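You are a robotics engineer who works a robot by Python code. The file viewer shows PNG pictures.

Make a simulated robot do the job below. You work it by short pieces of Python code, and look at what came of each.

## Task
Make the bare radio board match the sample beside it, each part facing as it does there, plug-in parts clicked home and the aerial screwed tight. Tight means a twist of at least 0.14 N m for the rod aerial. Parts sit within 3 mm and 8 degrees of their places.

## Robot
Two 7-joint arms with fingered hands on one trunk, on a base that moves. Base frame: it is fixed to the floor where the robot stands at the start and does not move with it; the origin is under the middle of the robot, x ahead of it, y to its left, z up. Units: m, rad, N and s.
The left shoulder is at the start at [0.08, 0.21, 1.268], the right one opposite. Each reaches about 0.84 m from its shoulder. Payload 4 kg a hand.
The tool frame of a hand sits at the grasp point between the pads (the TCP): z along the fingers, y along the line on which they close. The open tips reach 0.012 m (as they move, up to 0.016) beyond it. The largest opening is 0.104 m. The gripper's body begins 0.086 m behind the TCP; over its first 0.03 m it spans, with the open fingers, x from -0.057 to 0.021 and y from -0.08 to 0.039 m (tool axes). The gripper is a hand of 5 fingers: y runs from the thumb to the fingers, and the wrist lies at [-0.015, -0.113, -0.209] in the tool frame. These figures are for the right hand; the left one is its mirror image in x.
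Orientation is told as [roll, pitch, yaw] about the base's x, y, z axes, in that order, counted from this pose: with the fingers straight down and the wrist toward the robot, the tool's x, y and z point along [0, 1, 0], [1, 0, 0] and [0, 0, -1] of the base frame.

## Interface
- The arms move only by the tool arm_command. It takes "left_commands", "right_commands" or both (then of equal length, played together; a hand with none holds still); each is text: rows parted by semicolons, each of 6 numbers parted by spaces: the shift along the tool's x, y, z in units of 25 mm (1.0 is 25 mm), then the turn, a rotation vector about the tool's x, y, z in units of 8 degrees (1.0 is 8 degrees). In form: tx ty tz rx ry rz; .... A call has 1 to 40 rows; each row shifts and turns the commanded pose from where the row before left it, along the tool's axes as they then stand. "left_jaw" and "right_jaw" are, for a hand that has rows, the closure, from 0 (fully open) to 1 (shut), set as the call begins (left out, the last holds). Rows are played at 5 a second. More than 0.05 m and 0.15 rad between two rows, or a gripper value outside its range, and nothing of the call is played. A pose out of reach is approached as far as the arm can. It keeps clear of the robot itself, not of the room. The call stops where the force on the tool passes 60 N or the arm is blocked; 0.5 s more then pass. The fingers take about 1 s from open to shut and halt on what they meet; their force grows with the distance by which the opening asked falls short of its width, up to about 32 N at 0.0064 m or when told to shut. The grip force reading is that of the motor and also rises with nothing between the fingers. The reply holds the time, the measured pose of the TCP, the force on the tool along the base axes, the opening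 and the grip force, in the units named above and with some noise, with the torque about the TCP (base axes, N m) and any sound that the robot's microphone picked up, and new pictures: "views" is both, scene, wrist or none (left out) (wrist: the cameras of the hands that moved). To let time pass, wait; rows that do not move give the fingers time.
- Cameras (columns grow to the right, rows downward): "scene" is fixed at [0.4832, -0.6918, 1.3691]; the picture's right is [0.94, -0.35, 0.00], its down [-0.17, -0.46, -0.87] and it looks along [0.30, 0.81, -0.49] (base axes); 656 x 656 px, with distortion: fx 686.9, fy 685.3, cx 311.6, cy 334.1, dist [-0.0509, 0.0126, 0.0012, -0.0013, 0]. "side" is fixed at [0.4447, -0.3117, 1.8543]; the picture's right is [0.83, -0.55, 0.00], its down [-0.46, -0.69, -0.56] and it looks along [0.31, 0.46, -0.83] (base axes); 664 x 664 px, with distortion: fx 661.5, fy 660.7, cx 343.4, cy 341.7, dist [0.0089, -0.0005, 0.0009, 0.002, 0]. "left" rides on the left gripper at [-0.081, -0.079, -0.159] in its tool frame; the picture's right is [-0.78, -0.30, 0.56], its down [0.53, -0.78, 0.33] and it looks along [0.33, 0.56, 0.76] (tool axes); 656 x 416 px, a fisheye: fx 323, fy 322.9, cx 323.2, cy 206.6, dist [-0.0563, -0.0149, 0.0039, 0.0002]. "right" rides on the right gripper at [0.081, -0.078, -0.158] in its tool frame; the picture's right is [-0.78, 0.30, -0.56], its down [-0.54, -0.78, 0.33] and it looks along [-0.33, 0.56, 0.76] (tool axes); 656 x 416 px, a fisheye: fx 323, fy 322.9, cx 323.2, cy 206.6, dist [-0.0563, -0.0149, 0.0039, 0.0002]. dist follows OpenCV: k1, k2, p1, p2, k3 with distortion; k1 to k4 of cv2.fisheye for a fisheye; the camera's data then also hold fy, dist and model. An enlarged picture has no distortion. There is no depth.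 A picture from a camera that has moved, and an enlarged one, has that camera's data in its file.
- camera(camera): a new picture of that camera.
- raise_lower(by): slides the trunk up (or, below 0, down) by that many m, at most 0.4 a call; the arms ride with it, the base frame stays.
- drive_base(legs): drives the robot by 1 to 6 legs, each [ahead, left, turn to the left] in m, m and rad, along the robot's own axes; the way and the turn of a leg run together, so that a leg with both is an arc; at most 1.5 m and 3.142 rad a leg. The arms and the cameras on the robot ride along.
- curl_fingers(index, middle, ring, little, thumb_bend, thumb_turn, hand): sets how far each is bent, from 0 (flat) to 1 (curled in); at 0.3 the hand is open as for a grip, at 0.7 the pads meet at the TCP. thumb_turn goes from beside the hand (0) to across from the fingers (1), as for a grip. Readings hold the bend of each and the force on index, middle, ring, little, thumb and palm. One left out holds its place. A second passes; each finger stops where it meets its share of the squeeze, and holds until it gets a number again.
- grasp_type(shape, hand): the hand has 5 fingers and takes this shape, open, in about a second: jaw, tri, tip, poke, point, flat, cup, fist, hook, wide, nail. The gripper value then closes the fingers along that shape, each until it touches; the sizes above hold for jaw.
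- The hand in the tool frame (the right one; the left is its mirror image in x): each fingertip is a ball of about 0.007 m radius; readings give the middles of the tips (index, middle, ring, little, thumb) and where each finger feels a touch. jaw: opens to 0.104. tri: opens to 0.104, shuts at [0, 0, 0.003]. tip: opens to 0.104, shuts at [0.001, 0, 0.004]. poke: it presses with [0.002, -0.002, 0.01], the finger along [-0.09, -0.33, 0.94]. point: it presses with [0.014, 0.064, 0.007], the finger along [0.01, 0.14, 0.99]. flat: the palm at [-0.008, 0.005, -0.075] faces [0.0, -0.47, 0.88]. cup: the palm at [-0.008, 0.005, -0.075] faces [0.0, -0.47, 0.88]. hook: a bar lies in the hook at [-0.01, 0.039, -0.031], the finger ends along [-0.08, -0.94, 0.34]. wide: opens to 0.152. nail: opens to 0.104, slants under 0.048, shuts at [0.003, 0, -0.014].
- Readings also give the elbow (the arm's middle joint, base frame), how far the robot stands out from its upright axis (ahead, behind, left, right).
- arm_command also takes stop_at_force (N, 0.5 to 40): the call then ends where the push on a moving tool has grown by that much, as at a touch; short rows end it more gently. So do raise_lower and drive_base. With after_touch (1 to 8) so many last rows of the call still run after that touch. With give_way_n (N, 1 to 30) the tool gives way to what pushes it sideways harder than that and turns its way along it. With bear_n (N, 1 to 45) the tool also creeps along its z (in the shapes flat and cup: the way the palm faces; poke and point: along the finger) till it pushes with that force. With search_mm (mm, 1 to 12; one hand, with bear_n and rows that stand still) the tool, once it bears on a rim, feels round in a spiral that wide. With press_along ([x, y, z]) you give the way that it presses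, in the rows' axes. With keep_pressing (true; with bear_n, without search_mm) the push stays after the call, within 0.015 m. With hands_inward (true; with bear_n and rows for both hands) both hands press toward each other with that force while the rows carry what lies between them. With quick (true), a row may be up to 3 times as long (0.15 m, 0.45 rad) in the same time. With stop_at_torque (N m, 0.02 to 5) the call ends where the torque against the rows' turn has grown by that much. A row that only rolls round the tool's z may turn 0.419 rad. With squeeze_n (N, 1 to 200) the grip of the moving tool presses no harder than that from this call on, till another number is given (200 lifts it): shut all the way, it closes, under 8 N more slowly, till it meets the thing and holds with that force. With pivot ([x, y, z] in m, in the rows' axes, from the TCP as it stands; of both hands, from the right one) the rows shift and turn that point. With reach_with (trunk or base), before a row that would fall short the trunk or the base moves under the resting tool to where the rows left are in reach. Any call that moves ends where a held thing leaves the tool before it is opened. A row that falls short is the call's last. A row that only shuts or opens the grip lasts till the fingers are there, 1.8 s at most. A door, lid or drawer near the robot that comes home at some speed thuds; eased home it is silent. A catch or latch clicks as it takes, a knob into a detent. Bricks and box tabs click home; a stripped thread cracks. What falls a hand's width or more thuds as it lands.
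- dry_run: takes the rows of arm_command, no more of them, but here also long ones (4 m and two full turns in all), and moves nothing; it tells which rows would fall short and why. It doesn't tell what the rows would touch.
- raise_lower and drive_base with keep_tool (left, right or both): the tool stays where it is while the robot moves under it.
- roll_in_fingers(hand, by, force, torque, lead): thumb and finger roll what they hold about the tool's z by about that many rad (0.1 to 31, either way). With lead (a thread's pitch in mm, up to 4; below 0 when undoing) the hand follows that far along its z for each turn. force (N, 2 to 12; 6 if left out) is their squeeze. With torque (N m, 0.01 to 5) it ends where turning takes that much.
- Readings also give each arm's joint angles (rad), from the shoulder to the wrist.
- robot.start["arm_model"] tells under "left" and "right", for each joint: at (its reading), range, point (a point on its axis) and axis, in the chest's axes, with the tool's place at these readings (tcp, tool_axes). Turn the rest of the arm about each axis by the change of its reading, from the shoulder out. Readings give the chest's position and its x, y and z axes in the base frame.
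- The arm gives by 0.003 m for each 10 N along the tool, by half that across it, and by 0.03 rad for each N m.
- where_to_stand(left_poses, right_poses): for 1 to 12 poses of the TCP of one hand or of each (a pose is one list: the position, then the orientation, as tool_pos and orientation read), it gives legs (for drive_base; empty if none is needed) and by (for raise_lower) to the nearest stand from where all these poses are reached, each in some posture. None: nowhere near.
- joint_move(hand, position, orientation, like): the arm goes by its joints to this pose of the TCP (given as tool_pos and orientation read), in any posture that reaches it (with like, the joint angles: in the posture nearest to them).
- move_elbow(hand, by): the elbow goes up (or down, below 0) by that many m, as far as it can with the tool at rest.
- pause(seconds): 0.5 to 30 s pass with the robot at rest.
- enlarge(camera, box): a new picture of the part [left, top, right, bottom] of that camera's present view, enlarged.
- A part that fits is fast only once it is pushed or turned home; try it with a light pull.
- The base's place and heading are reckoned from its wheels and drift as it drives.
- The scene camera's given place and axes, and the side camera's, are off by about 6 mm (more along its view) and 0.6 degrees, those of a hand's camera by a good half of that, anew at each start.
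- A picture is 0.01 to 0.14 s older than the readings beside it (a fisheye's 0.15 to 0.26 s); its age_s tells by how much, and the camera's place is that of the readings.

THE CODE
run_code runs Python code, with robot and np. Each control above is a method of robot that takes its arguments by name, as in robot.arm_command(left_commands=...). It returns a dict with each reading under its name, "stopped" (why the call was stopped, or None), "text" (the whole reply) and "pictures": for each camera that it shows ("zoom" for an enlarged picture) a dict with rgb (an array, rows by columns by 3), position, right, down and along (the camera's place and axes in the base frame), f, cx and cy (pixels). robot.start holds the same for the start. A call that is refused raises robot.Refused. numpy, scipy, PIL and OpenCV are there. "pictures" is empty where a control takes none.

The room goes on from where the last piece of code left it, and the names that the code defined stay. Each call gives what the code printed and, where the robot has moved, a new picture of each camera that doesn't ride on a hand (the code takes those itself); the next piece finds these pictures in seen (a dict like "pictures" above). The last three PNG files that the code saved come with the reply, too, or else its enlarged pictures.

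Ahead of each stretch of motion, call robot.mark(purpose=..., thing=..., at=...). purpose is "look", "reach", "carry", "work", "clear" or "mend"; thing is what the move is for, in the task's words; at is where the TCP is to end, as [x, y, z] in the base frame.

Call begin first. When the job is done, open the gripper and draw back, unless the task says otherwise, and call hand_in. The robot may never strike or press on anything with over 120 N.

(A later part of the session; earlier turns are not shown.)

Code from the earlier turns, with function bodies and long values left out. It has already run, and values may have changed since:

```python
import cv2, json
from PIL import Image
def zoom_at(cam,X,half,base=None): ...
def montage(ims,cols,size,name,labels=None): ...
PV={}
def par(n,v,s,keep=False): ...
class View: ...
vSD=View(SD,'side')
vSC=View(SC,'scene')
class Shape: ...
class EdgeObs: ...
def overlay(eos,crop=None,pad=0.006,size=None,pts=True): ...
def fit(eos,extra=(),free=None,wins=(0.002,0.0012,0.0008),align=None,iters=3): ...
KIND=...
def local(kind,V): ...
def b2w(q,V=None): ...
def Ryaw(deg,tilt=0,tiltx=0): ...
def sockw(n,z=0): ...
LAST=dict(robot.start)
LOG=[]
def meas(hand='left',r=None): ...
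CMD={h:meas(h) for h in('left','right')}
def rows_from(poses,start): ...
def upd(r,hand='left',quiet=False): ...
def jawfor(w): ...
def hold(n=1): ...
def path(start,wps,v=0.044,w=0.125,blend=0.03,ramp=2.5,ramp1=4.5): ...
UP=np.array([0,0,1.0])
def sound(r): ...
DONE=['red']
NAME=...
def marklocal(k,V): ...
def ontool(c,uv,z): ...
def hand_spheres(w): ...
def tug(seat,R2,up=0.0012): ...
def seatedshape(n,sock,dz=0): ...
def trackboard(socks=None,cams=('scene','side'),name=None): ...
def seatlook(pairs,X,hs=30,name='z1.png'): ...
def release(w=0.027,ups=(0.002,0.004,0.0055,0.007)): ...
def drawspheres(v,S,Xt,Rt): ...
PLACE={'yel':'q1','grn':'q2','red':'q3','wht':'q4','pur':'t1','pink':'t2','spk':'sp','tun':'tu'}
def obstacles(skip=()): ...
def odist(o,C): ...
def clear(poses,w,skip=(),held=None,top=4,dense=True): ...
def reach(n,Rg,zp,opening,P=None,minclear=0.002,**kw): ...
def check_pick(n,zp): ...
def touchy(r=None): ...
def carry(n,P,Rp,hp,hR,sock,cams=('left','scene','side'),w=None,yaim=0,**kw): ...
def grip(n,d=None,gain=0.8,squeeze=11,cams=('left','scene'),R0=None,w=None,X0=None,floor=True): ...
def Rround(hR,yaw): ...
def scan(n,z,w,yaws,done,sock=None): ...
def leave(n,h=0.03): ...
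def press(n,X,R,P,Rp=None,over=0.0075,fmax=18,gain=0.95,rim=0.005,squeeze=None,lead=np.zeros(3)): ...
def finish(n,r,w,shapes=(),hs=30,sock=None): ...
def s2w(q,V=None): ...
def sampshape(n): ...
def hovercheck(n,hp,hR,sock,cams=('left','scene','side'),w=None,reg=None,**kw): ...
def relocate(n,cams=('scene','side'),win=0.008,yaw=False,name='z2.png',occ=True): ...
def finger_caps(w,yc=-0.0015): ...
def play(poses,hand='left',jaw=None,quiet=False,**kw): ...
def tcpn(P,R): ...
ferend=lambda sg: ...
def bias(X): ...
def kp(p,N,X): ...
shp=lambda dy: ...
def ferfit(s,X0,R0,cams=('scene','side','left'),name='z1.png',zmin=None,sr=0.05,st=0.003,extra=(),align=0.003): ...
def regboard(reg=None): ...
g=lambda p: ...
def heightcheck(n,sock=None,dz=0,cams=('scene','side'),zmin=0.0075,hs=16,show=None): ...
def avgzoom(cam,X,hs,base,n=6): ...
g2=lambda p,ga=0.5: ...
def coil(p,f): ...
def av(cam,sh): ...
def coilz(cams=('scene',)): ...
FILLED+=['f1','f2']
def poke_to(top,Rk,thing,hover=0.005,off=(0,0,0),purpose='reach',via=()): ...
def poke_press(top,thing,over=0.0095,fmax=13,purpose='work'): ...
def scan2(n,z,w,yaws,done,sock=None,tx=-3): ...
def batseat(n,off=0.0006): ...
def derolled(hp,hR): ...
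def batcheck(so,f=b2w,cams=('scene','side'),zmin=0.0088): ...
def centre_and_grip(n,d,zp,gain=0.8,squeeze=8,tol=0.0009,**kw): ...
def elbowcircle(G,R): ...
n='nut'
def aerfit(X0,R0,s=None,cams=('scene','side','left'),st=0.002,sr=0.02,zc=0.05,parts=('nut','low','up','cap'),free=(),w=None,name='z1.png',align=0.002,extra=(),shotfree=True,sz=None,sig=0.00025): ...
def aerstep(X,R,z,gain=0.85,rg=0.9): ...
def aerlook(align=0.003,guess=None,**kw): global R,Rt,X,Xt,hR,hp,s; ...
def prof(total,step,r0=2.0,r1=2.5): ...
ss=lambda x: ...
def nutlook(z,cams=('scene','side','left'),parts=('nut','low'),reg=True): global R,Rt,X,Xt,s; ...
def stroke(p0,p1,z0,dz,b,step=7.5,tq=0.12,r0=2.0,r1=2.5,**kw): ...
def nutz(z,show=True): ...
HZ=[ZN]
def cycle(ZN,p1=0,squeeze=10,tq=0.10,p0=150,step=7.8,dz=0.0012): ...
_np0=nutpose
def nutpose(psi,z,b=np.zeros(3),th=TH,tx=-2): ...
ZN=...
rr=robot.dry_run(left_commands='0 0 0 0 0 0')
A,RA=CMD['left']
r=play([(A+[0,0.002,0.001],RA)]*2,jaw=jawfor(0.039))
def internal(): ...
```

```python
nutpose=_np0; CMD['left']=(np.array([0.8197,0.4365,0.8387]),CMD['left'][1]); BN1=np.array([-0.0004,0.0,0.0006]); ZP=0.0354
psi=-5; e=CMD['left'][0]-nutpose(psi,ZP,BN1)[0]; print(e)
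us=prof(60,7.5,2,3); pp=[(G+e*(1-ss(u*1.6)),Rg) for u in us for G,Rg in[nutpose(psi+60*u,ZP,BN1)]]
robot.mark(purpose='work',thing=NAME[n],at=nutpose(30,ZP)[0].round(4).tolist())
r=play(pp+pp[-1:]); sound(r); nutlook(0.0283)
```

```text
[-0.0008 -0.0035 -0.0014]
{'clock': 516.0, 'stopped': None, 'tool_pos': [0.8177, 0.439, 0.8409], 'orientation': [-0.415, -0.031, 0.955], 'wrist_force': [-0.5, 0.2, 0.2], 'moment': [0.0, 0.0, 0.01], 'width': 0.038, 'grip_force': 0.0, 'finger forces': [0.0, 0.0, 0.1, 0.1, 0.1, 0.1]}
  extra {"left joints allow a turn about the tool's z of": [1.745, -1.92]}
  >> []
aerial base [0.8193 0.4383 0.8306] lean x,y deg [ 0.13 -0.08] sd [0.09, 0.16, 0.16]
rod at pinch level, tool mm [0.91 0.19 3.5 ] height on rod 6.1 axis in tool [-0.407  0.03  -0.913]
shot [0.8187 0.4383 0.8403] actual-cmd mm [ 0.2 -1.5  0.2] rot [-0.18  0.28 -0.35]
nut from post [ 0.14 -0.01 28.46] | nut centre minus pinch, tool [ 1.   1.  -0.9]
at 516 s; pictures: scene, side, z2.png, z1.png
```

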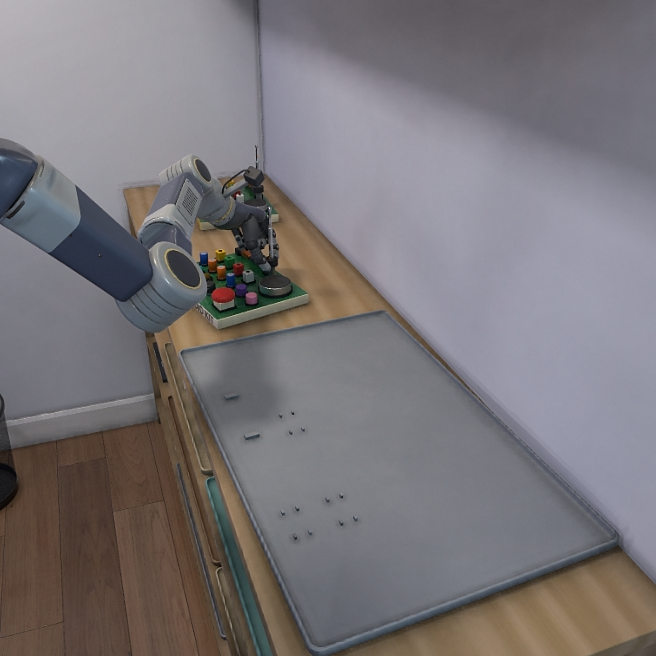

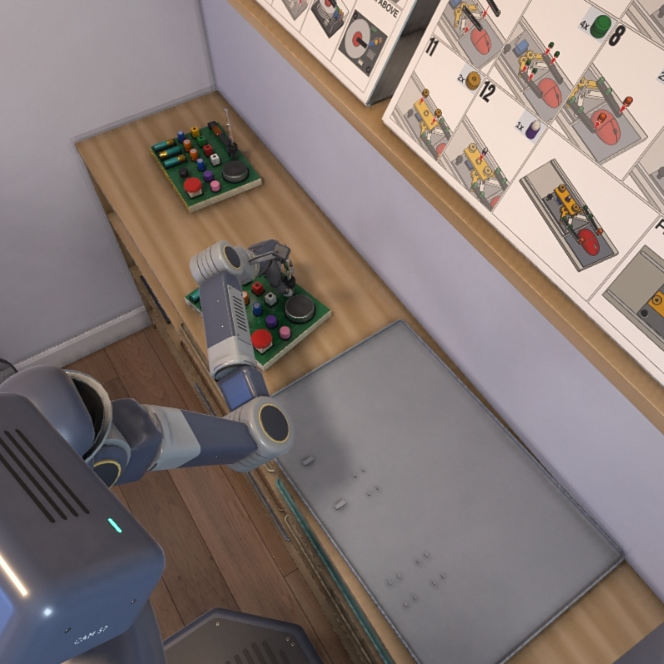

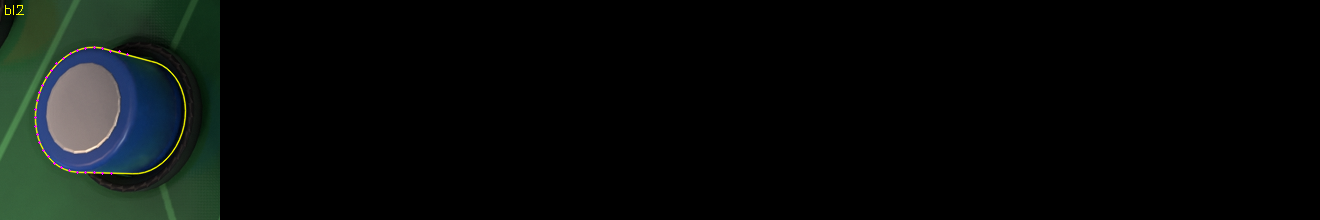

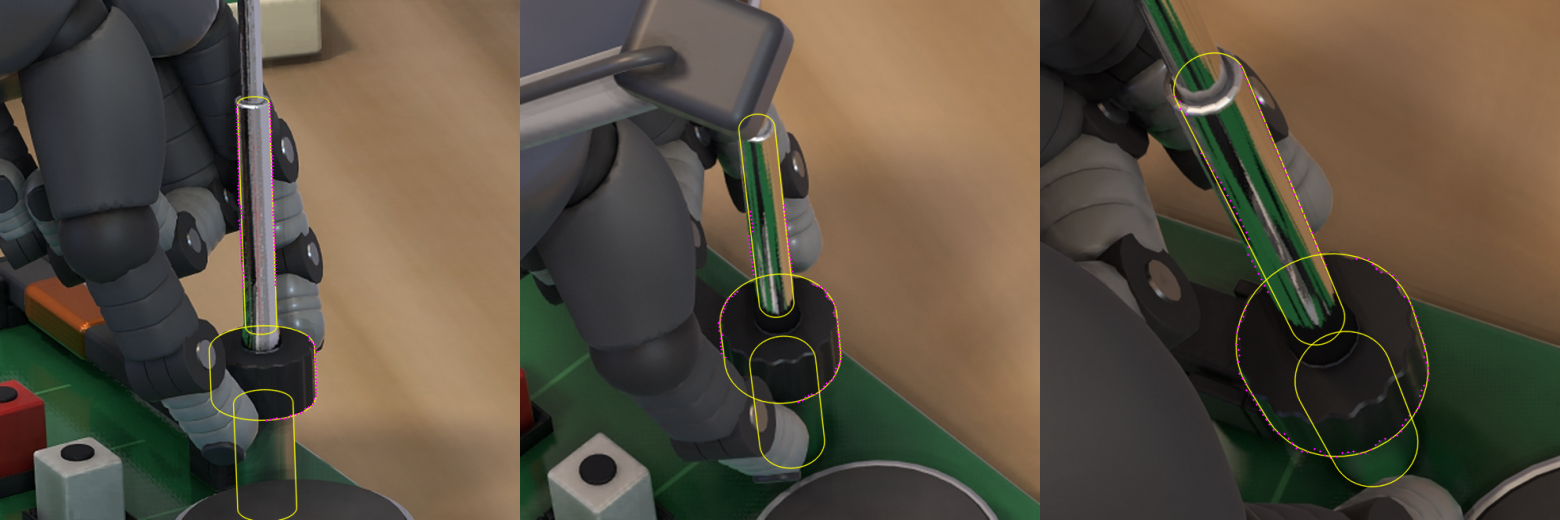

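```python
ex=np.array([-np.sin(np.radians(55)),np.cos(np.radians(55)),0]); ey=np.array([np.cos(np.radians(55)),np.sin(np.radians(55)),0])
BN2=BN1-(ex*0.0007+ey*0.0004+UP*0.0003)
r=play([nutpose(55,ZP,BN2)]*4,jaw=1.0,squeeze_n=22); sound(r)
if min(r['left_finger forces'][0],r['left_finger forces'][4])<17: r=play(hold(),quiet=True); print(r['left_finger forces'],r['left_wrist_force'],r['left_moment'],r.get('left_touch'))
FL=[avgzoom('side',sockw('post',0.036),14,vSD.cal(),3)['rgb']]
PSI=55
def twist(d,step=1.25,tq=0.15):
    global PSI
    k=int(np.ceil(d/step)); pp=[nutpose(PSI-d*(i+1)/k,ZP,BN2) for i in range(k)]
    r=play(pp,stop_at_torque=tq); sound(r); PSI=np.degrees(np.arctan2(CMD['left'][1][1,1],CMD['left'][1][0,1])); print('psi',PSI,r['left_fingertips'][0],r['left_fingertips'][4])
    FL.append(avgzoom('side',sockw('post',0.036),14,vSD.cal(),3)['rgb']); montage([g2({'rgb':f},0.5) for f in FL[-4:]],4,400,'z3.png'); return r
assert np.linalg.norm(r['left_wrist_force'])<5
r=twist(10,tq=0.14)
```

```text
{'clock': 518.0, 'stopped': None, 'tool_pos': [0.8169, 0.4407, 0.8399], 'orientation': [-0.415, -0.029, 0.954], 'wrist_force': [-0.9, -0.9, -0.5], 'moment': [-0.03, 0.0, 0.03], 'width': 0.0151, 'grip_force': 21.8, 'finger forces': [21.1, 0.0, 0.1, 0.0, 21.6, 0.1]}
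  extra {'left_mean force': [-0.52, -0.28, -0.04], 'left_touch': [[-0.0007, 0.0108, 0.0037], None, None, None, [-0.0006, -0.0141, 0.0028]], 'right_mean force': [-0.01, 0.18, 0.13], "left joints allow a turn about the tool's z of": [1.745, -1.92]}
  >> []
{'clock': 520.3, 'stopped': None, 'tool_pos': [0.8172, 0.4428, 0.8402], 'orientation': [-0.419, -0.033, 0.789], 'wrist_force': [-1.4, -0.1, -0.3], 'moment': [0.02, -0.02, 0.09], 'width': 0.0151, 'grip_force': 21.3, 'finger forces': [21.7, 0.0, 0.0, 0.1, 21.0, 0.0]}
  extra {'left_touch': [[-0.0014, 0.0118, 0.0035], None, None, None, [-0.0021, -0.0133, 0.0035]], "left joints allow a turn about the tool's z of": [1.396, -1.92]}
  >> []
psi 45.0 [-0.0009, 0.0146, 0.0038] [-0.0021, -0.0191, 0.0027]
at 520 s; pictures: scene, side, z3.png
```

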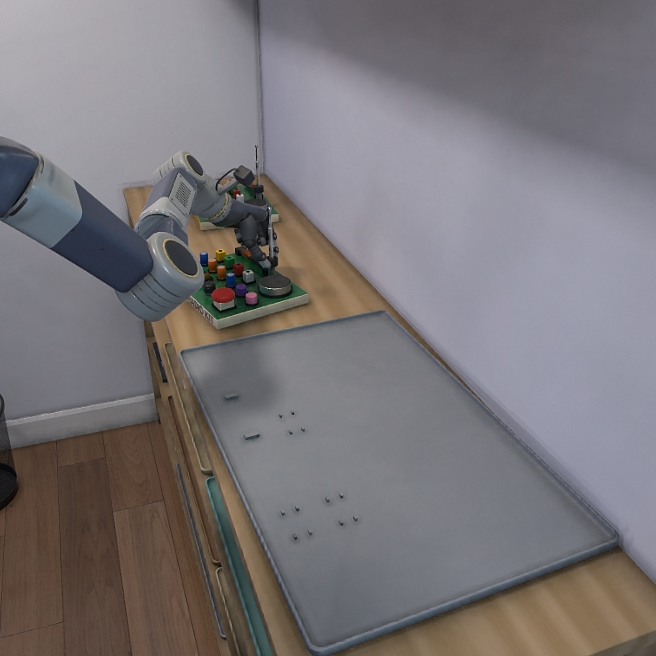

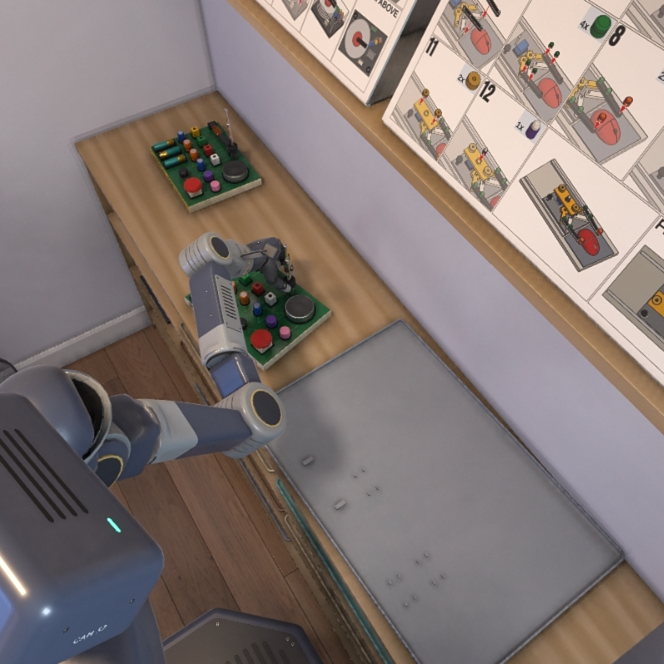

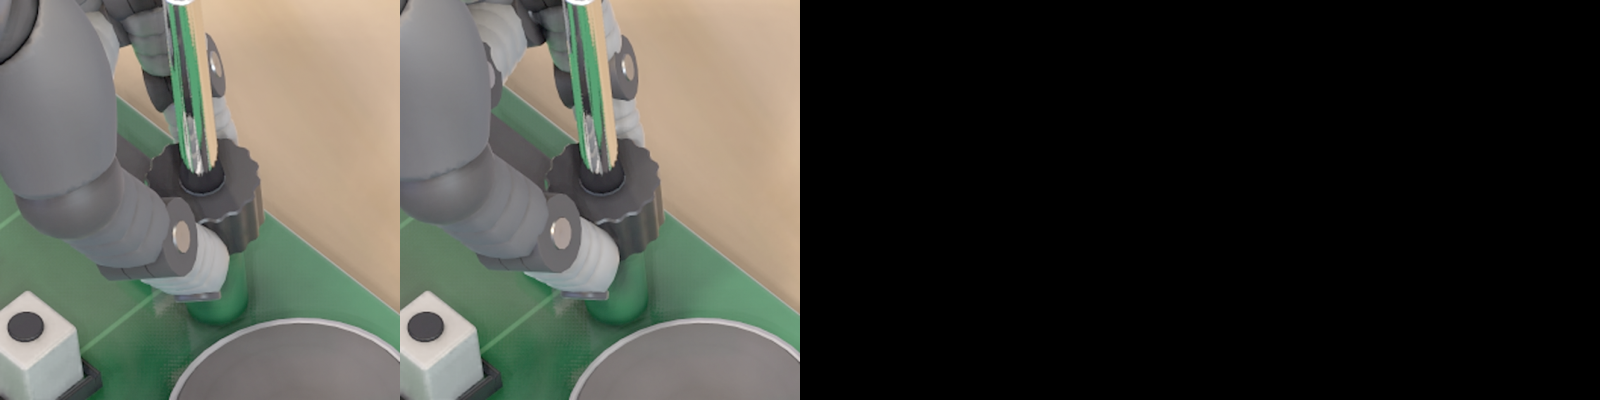

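```python
r=twist(10,tq=0.10)
```

```text
{'clock': 522.9, 'stopped': None, 'tool_pos': [0.8191, 0.4428, 0.839], 'orientation': [-0.417, -0.031, 0.618], 'wrist_force': [-1.3, 2.3, 0.8], 'moment': [-0.01, -0.01, 0.19], 'width': 0.015, 'grip_force': 22.2, 'finger forces': [22.7, 0.1, 0.0, 0.0, 20.2, 0.0]}
  extra {'left_touch': [[-0.0007, 0.0104, 0.0043], None, None, None, [-0.0014, -0.0144, 0.0033]], "left joints allow a turn about the tool's z of": [1.047, -1.92]}
  >> []
psi 35.0 [-0.0009, 0.0146, 0.0038] [-0.001, -0.0192, 0.0029]
at 523 s; pictures: scene, side, z3.png
```

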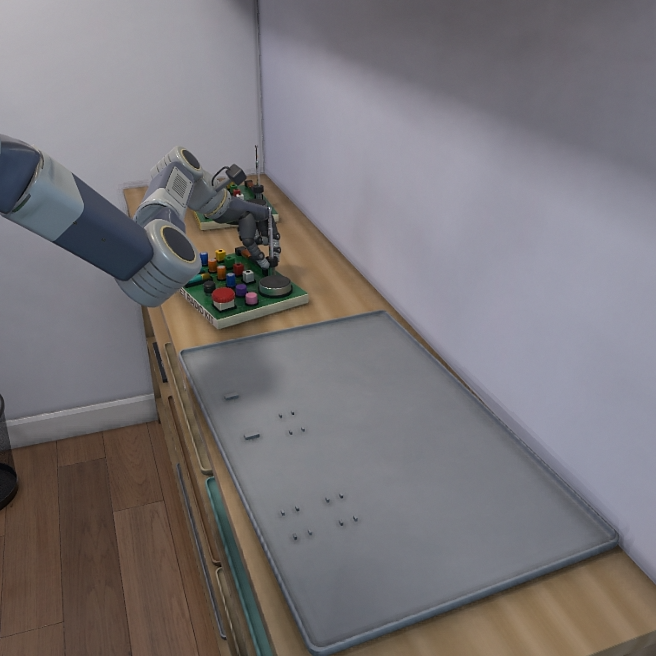

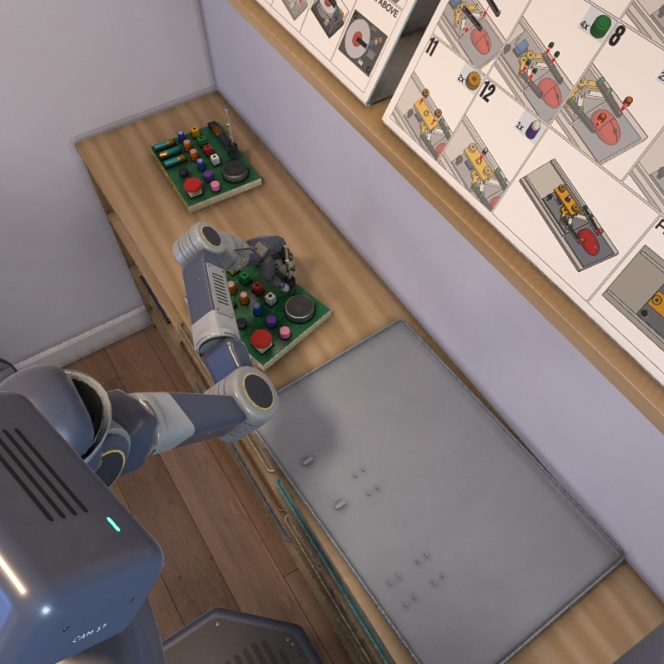

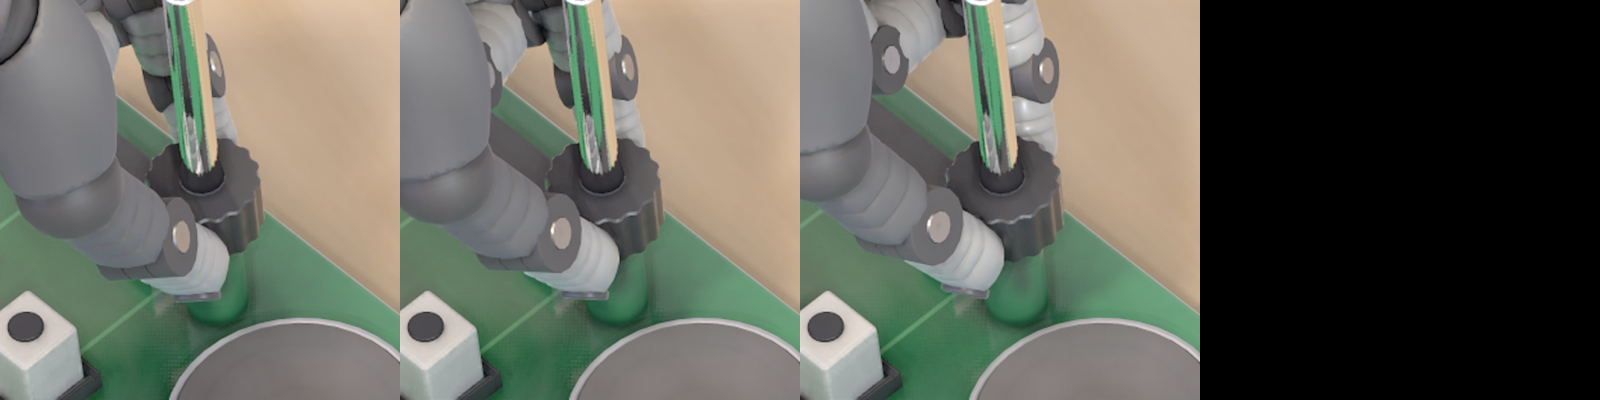

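```python
ms=[r['left_moment'][2]]
for i in range(2):
    q=robot.pause(seconds=0.5); upd(q,quiet=True); ms.append(q['left_moment'][2])
print(ms,[k for k in q if 'mean' in k],q.get('heard'))
base=[l['left_moment'][2] for l in LOG[-45:] if max(l['left_finger forces'])<0.3]; print('unloaded',np.mean(base),np.std(base),len(base))
pz=zoom_at('side',sockw('post',0.036),14,vSD.cal()); vz=View(pz,'side')
def phase(img):
    an=np.radians(np.arange(-75,20,0.5)); out=[]
    for zz in np.linspace(0.032,0.041,10):
        uv=vz.proj(np.array([sockw('post',zz)+0.0119*np.array([np.cos(a),np.sin(a),0]) for a in an]))
        from scipy.ndimage import map_coordinates
        out.append(map_coordinates(img.mean(2),[uv[:,1],uv[:,0]],order=1))
    return np.degrees(an),np.mean(out,0)
import matplotlib; matplotlib.use('Agg'); import matplotlib.pyplot as plt
plt.figure(figsize=(10,4))
for i,f in enumerate(FL): a,p=phase(f); plt.plot(a,p,label=str(i))
plt.legend(); plt.grid(); plt.savefig('z3.png'); plt.close()
```

```text
[0.19, 0.2, 0.2] ['left_mean force', 'right_mean force'] None
unloaded -0.0019999999999999996 0.014236104336041748 15
Traceback (most recent call last):
  File "code169", line 14, in <module>
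    import matplotlib; matplotlib.use('Agg'); import matplotlib.pyplot as plt
    ^^^^^^^^^^^^^^^^^
ModuleNotFoundError: No module named 'matplotlib'
at 524 s; pictures: scene, side, 1429_zoom.png
```

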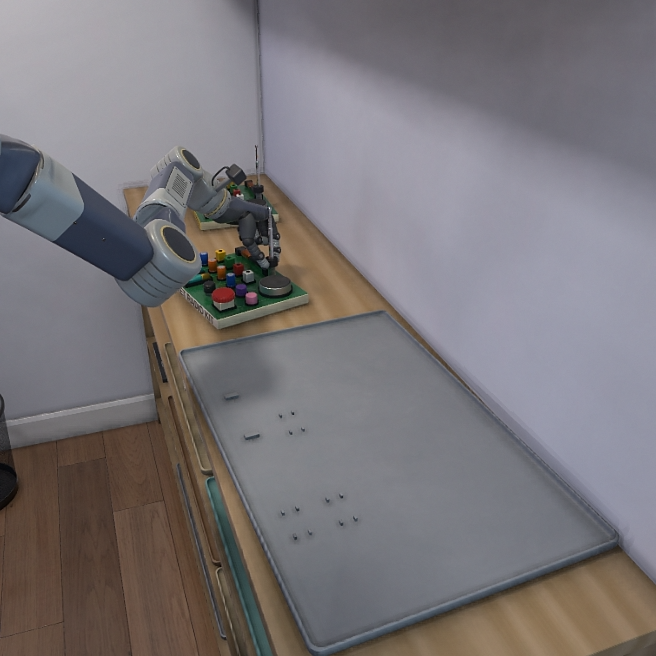

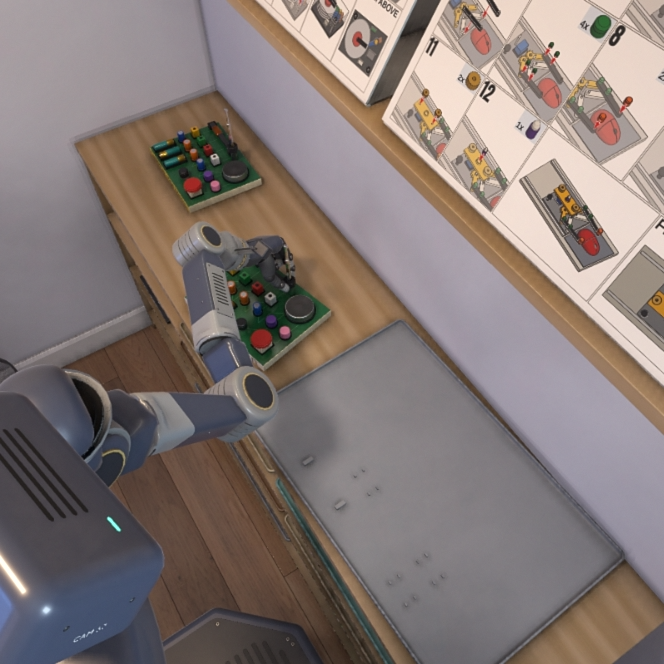

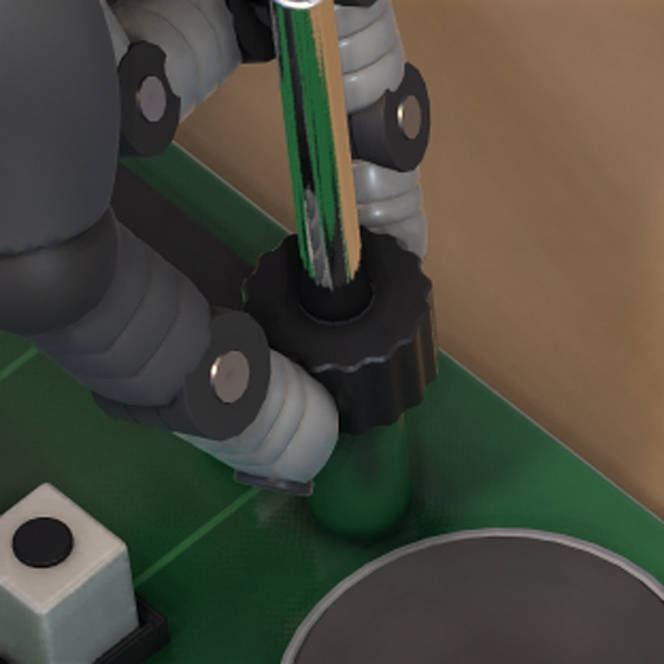

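```python
from scipy.ndimage import map_coordinates
def unwrap(img):
    an=np.radians(np.arange(-110,110,0.25)); rs=np.linspace(0.0095,0.0140,60); c=sockw('post',0.0284+0.0136)
    P=c+rs[:,None,None]*np.stack([np.cos(an),np.sin(an),0*an],-1)[None]; uv=vz.proj(P.reshape(-1,3)).reshape(60,-1,2)
    return np.stack([map_coordinates(img[...,k],[uv[...,1],uv[...,0]],order=1) for k in range(3)],-1)
U=[unwrap(f) for f in FL]
im=np.vstack([cv2.resize(g2({'rgb':u},0.5),None,fx=1.6,fy=2.5) for u in U]); Image.fromarray(im).save('z3.png')
from scipy.ndimage import gaussian_filter1d
sig=[(lambda p:p-gaussian_filter1d(p,45))(u[20:45].mean((0,2))) for u in U]
for i in(1,2):
    c=[np.dot(sig[0][450:760],sig[i][450+k:760+k]) for k in range(-70,20)]; print(i,(np.argmax(c)-70)*0.25)
```

```text
1 0.25
2 0.25
at 524 s; pictures: z3.png
```

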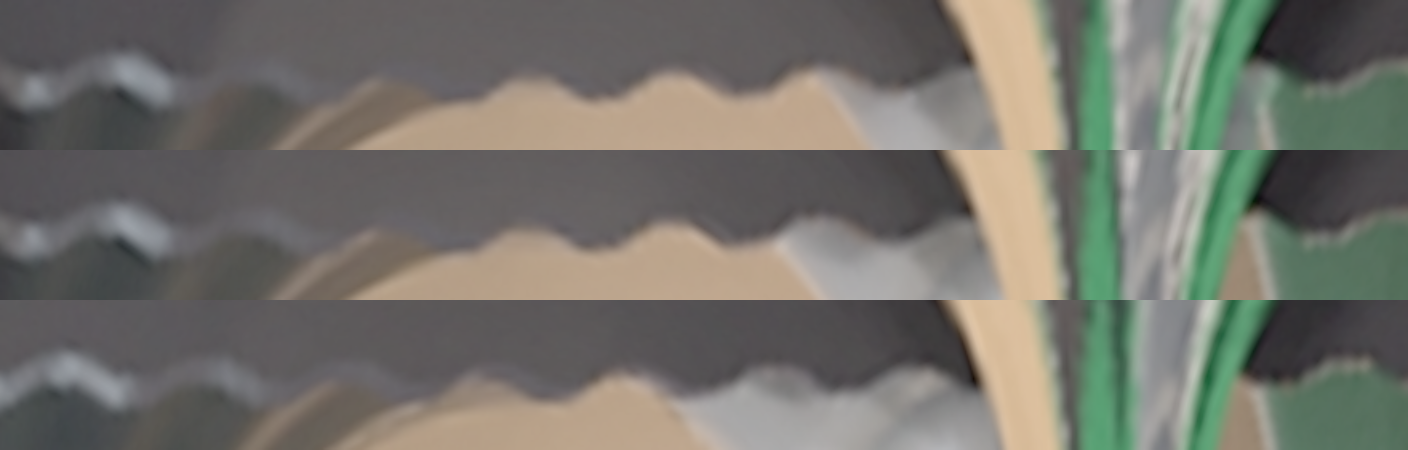

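```python
A,RA=CMD['left']; robot.mark(purpose='clear',thing=NAME[n],at=[0.555,0.50,0.92])
r=play([nutpose(36.5,ZP,BN2),nutpose(37,ZP,BN2)],jaw=jawfor(0.042)); sound(r)
trackboard(); DONE.append('nut'); FILLED.append('post')
CMD['left']=(internal(),CMD['left'][1]); A,RA=CMD['left']; print(A,r['left_tool_pos'])
ex=np.array([-np.sin(np.radians(37)),np.cos(np.radians(37)),0])
pp=path(CMD['left'],[(A+ex*0.022+UP*0.022,RA),(A+ex*0.06+UP*0.06,RA),(np.array([0.68,0.51,0.925]),None),(np.array([0.555,0.50,0.92]),Ryaw(10))],ramp=4,ramp1=3,blend=0.02)
print(len(pp),clear(pp,0.042,top=5))
rr=robot.dry_run(left_commands=rows_from(pp,CMD['left'])); print(rr['text'][:80])
```

```text
{'clock': 524.9, 'stopped': None, 'tool_pos': [0.819, 0.4403, 0.8402], 'orientation': [-0.419, -0.029, 0.639], 'wrist_force': [-0.3, -0.2, 0.0], 'moment': [0.04, -0.04, 0.01], 'width': 0.0365, 'grip_force': 0.0, 'finger forces': [0.0, 0.0, 0.0, 0.1, 0.0, 0.1]}
  extra {"left joints allow a turn about the tool's z of": [1.222, -1.92]}
  >> []
board moved mm/deg [-0.03  0.01] 0.01
[0.8181 0.4412 0.8401] [0.819, 0.4403, 0.8402]
11 nut 6.4, wht 13.6, rod 13.7, post 14.6, pin 16.1
every row is in reach
left fingertips at the last pose, as now bent (base frame)
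at 525 s; pictures: scene, side, 1433_zoom.png, 1434_zoom.png, 1435_zoom.png
```

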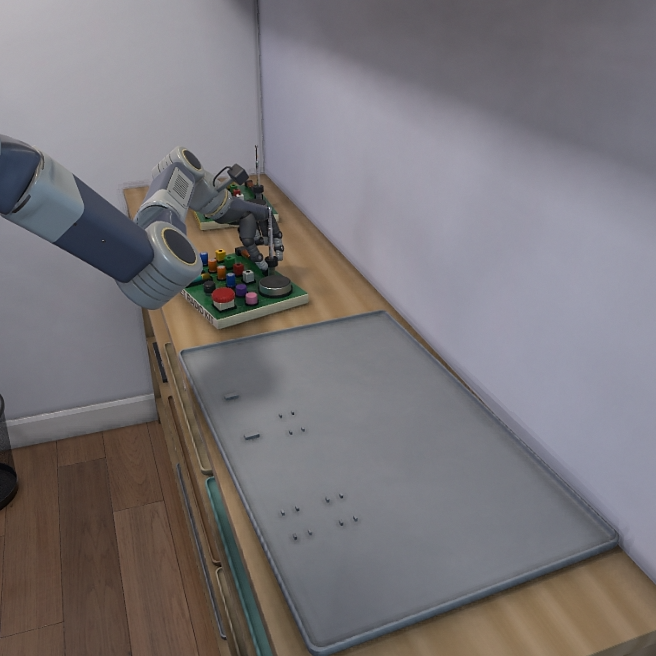

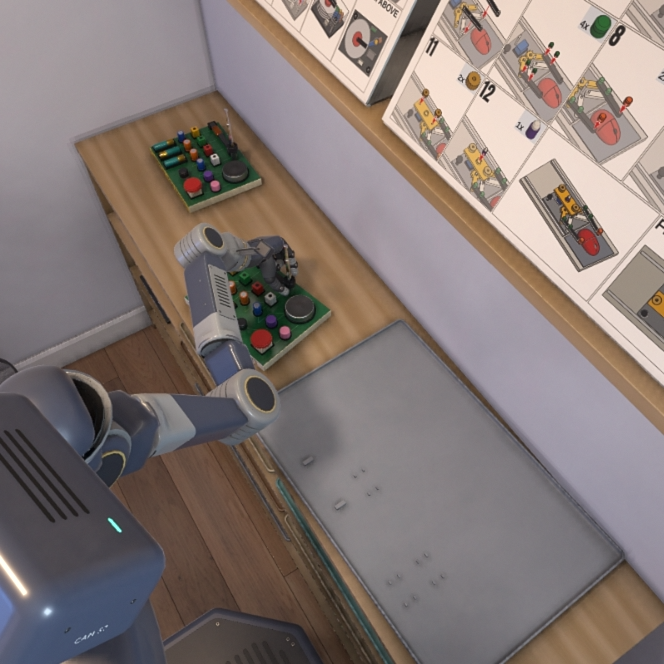

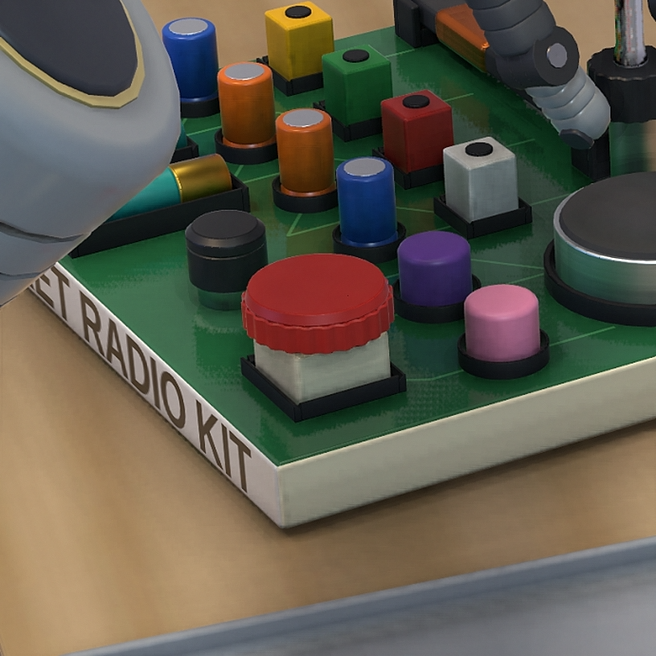

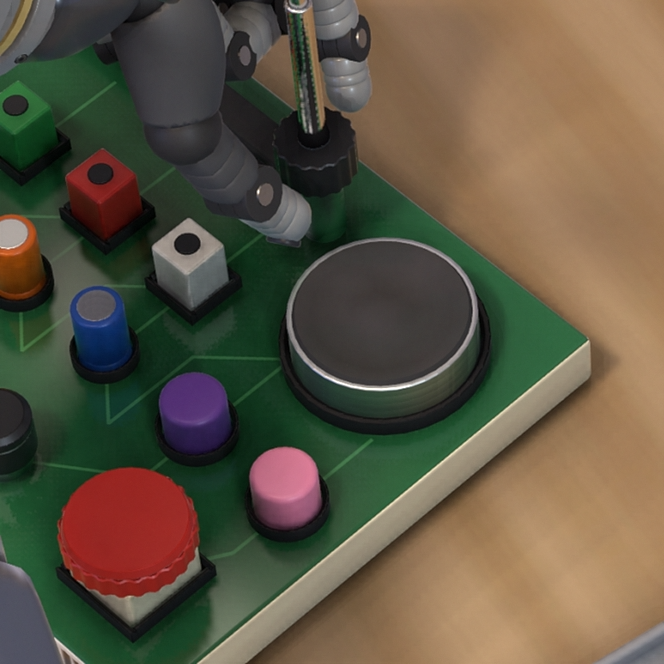

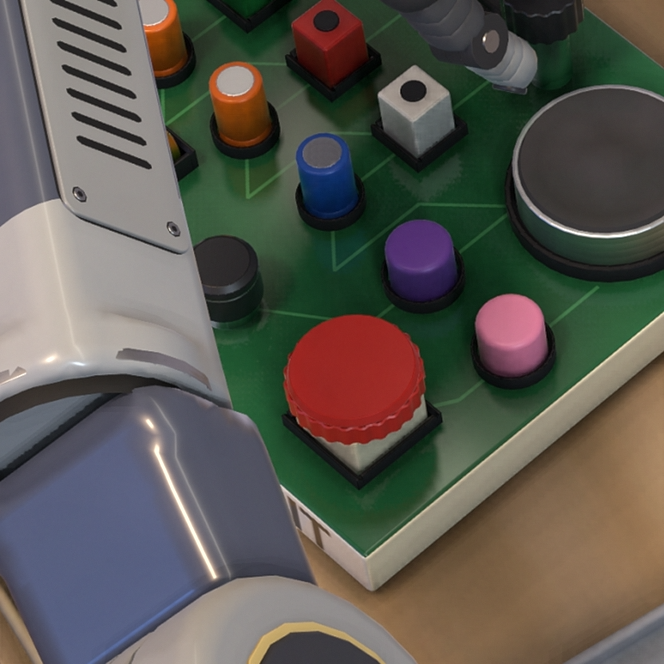

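```python
robot.mark(purpose='clear',thing=NAME[n],at=[0.555,0.50,0.92])
r=play(pp); sound(r); trackboard()
ims=[g(zoom_at('side',f([0,0.012,0.01]),hs,vSD.cal())) for f,hs in((b2w,82),(s2w,66))]
montage(ims,2,800,'z1.png')
ims=[g(zoom_at('scene',f([0,0.012,0.03]),hs,vSC.cal())) for f,hs in((b2w,80),(s2w,54))]
montage(ims,2,800,'z2.png')
```

```text
{'clock': 527.5, 'stopped': None, 'tool_pos': [0.5538, 0.502, 0.9191], 'orientation': [-0.005, 0.004, 0.172], 'wrist_force': [0.2, -0.5, 0.1], 'moment': [-0.01, 0.03, 0.01], 'width': 0.04, 'grip_force': 0.0, 'finger forces': [0.0, 0.0, 0.0, 0.0, 0.0, 0.0]}
  extra {"left joints allow a turn about the tool's z of": [0.0, -4.189]}
  >> []
board moved mm/deg [0.18 0.  ] -0.1
at 528 s; pictures: scene, side, z1.png, z2.png
```

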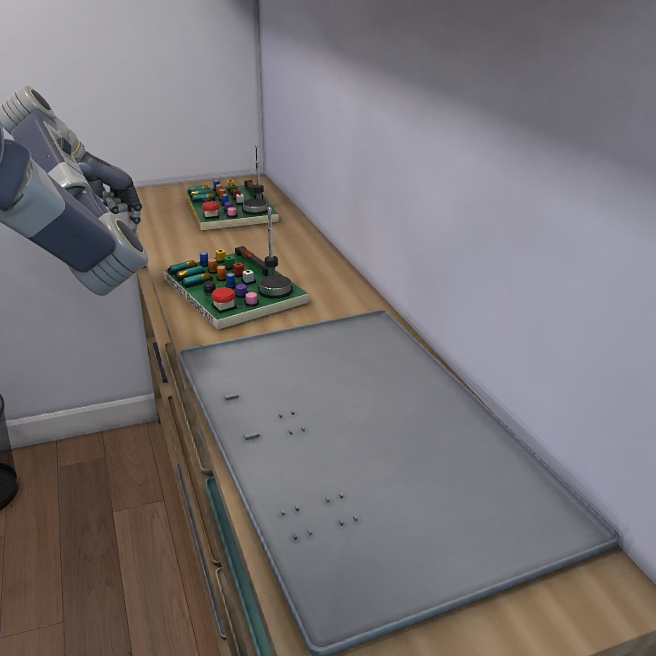

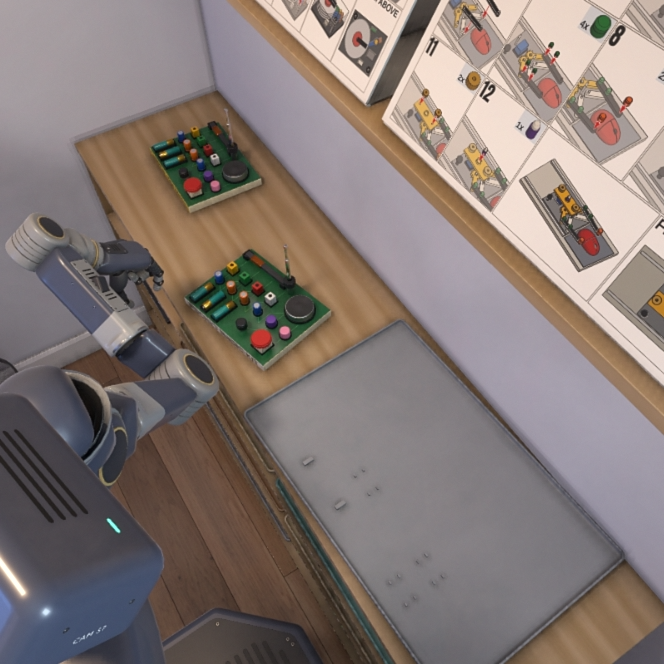

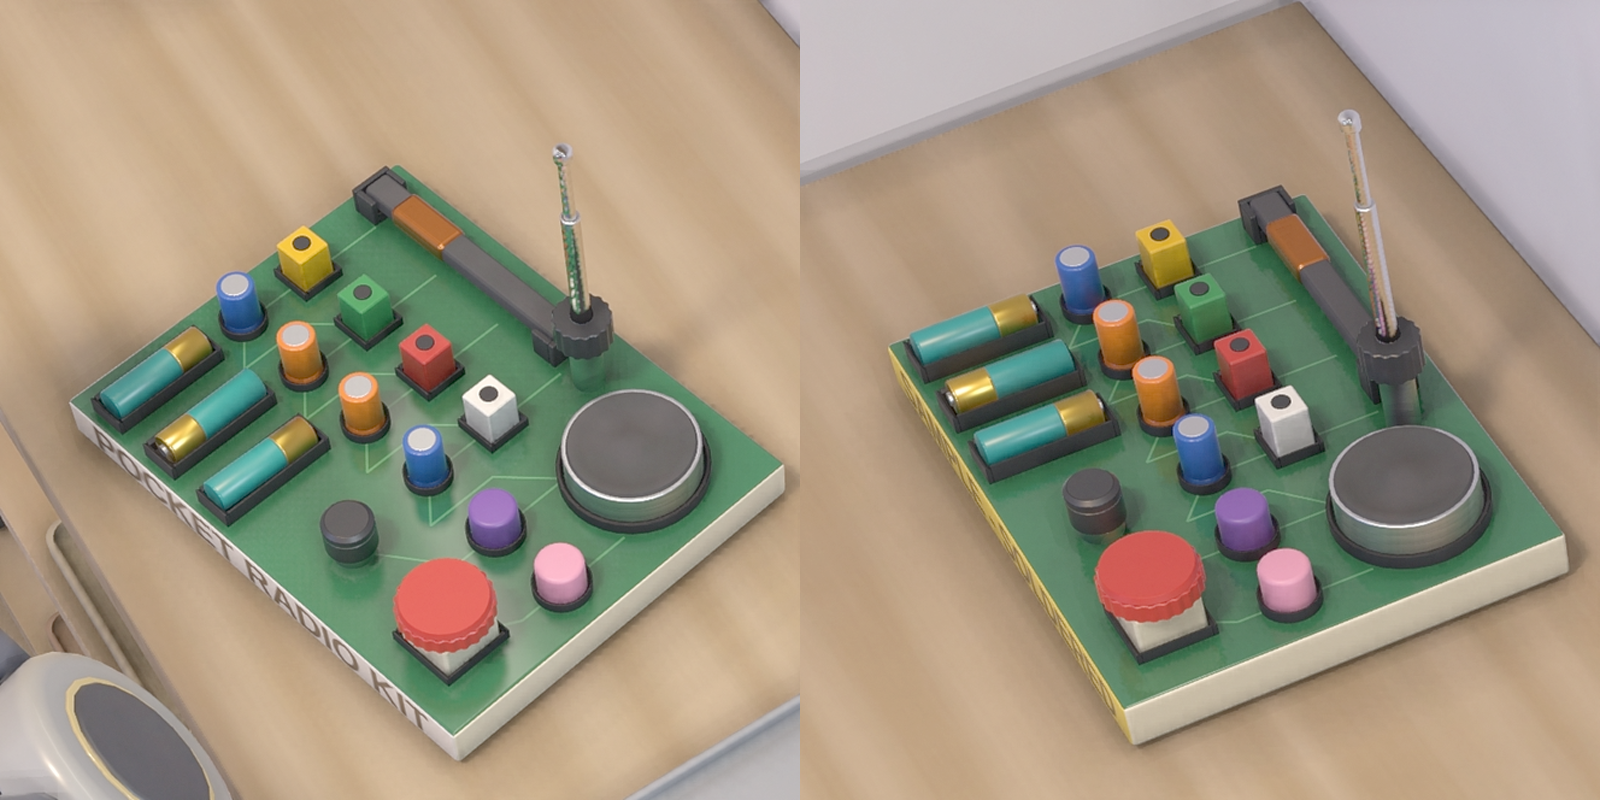

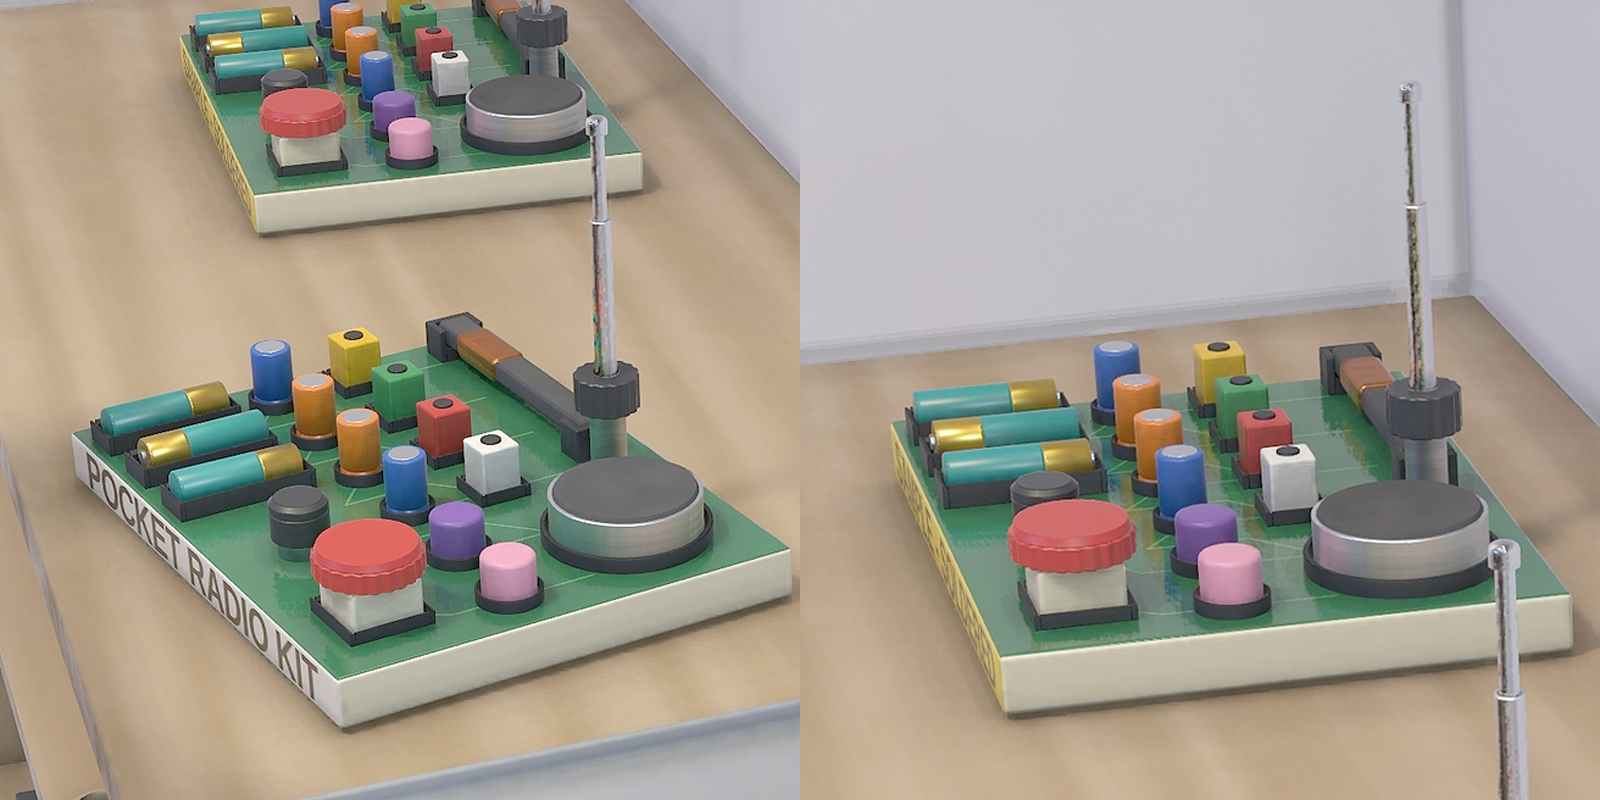

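```python
def hcheck(n,f,dz,zmin):
    sock=PLACE[n]
    for a,sg in(('K.x',0.0003),('K.y',0.0003),('K.z',0.002)): par(a,0,sg)
    sh=Shape(n,lambda V:f(local(KIND[n],V)+[V['s_'+sock+'.x']+V['K.x'],V['s_'+sock+'.y']+V['K.y'],dz+V['K.z']],V),['K.x','K.y','K.z'])
    es=[]
    for c in('scene','side'):
        base={'scene':vSC,'side':vSD}[c]; uv=base.proj(sh.fn(PV)); hs=max(16,(uv.max(0)-uv.min(0)).max()/2+6)
        es.append(EdgeObs(View(zoom_at(c,sh.fn(PV).mean(0),hs,base.cal()),c),sh,keep=lambda p,N,X:X[:,2]>PV['brd.z']+zmin,step=0.0007,minG=0.5))
    fit(es,free=['K.x','K.y','K.z'],wins=(0.0013,0.0009,0.0006)); return [float(round(PV[a]*1e3,2)) for a in('K.x','K.y','K.z')],es
ims=[];lab=[]
for n_,dz,zmin in[(k,0,0.010) for k in('yel','grn','red','wht','bl1','or1','or2','bl2','pur','pink','spk')]+[('knob',0.0061,0.008),('dial',0.0185,0.018),('nut',0.0282,0.02)]:
    a,es=hcheck(n_,b2w,dz,zmin); b,_=hcheck(n_,s2w,dz,zmin); print(f'{n_:5s} ours',a,'sample',b,'dz',round(a[2]-b[2],2)); ims.append(overlay([es[0]],True,size=260,pad=0.004)); lab.append(n_)
montage(ims,5,260,'z1.png',lab)
ims=[]
for so in('h1','h2','h3'): ims+=batcheck(so); batcheck(so,s2w)
montage(ims,6,260,'z2.png')
print([(l['clock'],l['heard']) for l in LOG if l.get('heard')])
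```

```text
yel   ours [-0.18, -0.06, -0.16] sample [-0.18, 0.15, -0.28] dz 0.12
grn   ours [-0.2, -0.12, -0.2] sample [-0.24, 0.2, -0.19] dz -0.01
red   ours [-0.14, -0.11, 0.02] sample [-0.21, 0.14, -0.09] dz 0.11
wht   ours [-0.06, -0.06, 0.1] sample [-0.18, 0.17, -0.0] dz 0.1
bl1   ours [-0.16, -0.02, -0.09] sample [-0.14, 0.13, -0.19] dz 0.1
or1   ours [-0.05, 0.07, -0.26] sample [-0.14, 0.2, -0.22] dz -0.04
or2   ours [-0.09, -0.06, -0.01] sample [-0.13, 0.21, -0.24] dz 0.23
bl2   ours [-0.05, -0.09, 0.01] sample [-0.17, 0.16, -0.08] dz 0.09
pur   ours [-0.08, -0.16, -0.06] sample [-0.19, 0.1, -0.21] dz 0.15
pink  ours [-0.02, -0.15, -0.04] sample [-0.19, 0.13, -0.16] dz 0.12
spk   ours [0.18, 0.14, 0.75] sample [-0.06, 0.13, 0.83] dz -0.08
knob  ours [0.13, 0.06, -0.05] sample [0.04, 0.21, -0.21] dz 0.16
dial  ours [-0.0, -0.01, -0.03] sample [-0.15, 0.34, -0.22] dz 0.19
nut   ours [0.05, 0.01, 0.18] sample [0.0, 0.2, -0.06] dz 0.24
h1 b2w offset mm [-0.22, -0.46, -0.35] pitch -0.36
h1 s2w offset mm [-0.77, 0.34, -0.39] pitch -0.78
h2 b2w offset mm [0.86, -0.69, 0.04] pitch 0.48
h2 s2w offset mm [0.53, 0.18, -0.09] pitch 0.23
h3 b2w offset mm [-0.47, 0.14, -0.27] pitch -0.72
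h3 s2w offset mm [-0.88, 0.28, -0.14] pitch -0.16
[(22.1, 'snap'), (39.9, 'snap'), (47.0, 'pop'), (55.0, 'snap'), (57.1, 'pop'), (59.8, 'snap'), (65.3, 'snap'), (80.3, 'snap'), (97.0, 'snap'), (110.6, 'snap'), (125.3, 'snap'), (137.9, 'snap'), (162.0, 'snap'), (201.6, 'pop'), (213.8, 'snap'), (261.5, 'snap'), (295.2, 'snap'), (308.2, 'snap'), (320.9, 'snap'), (339.2, 'snap')]
at 528 s; pictures: z1.png, z2.png
```

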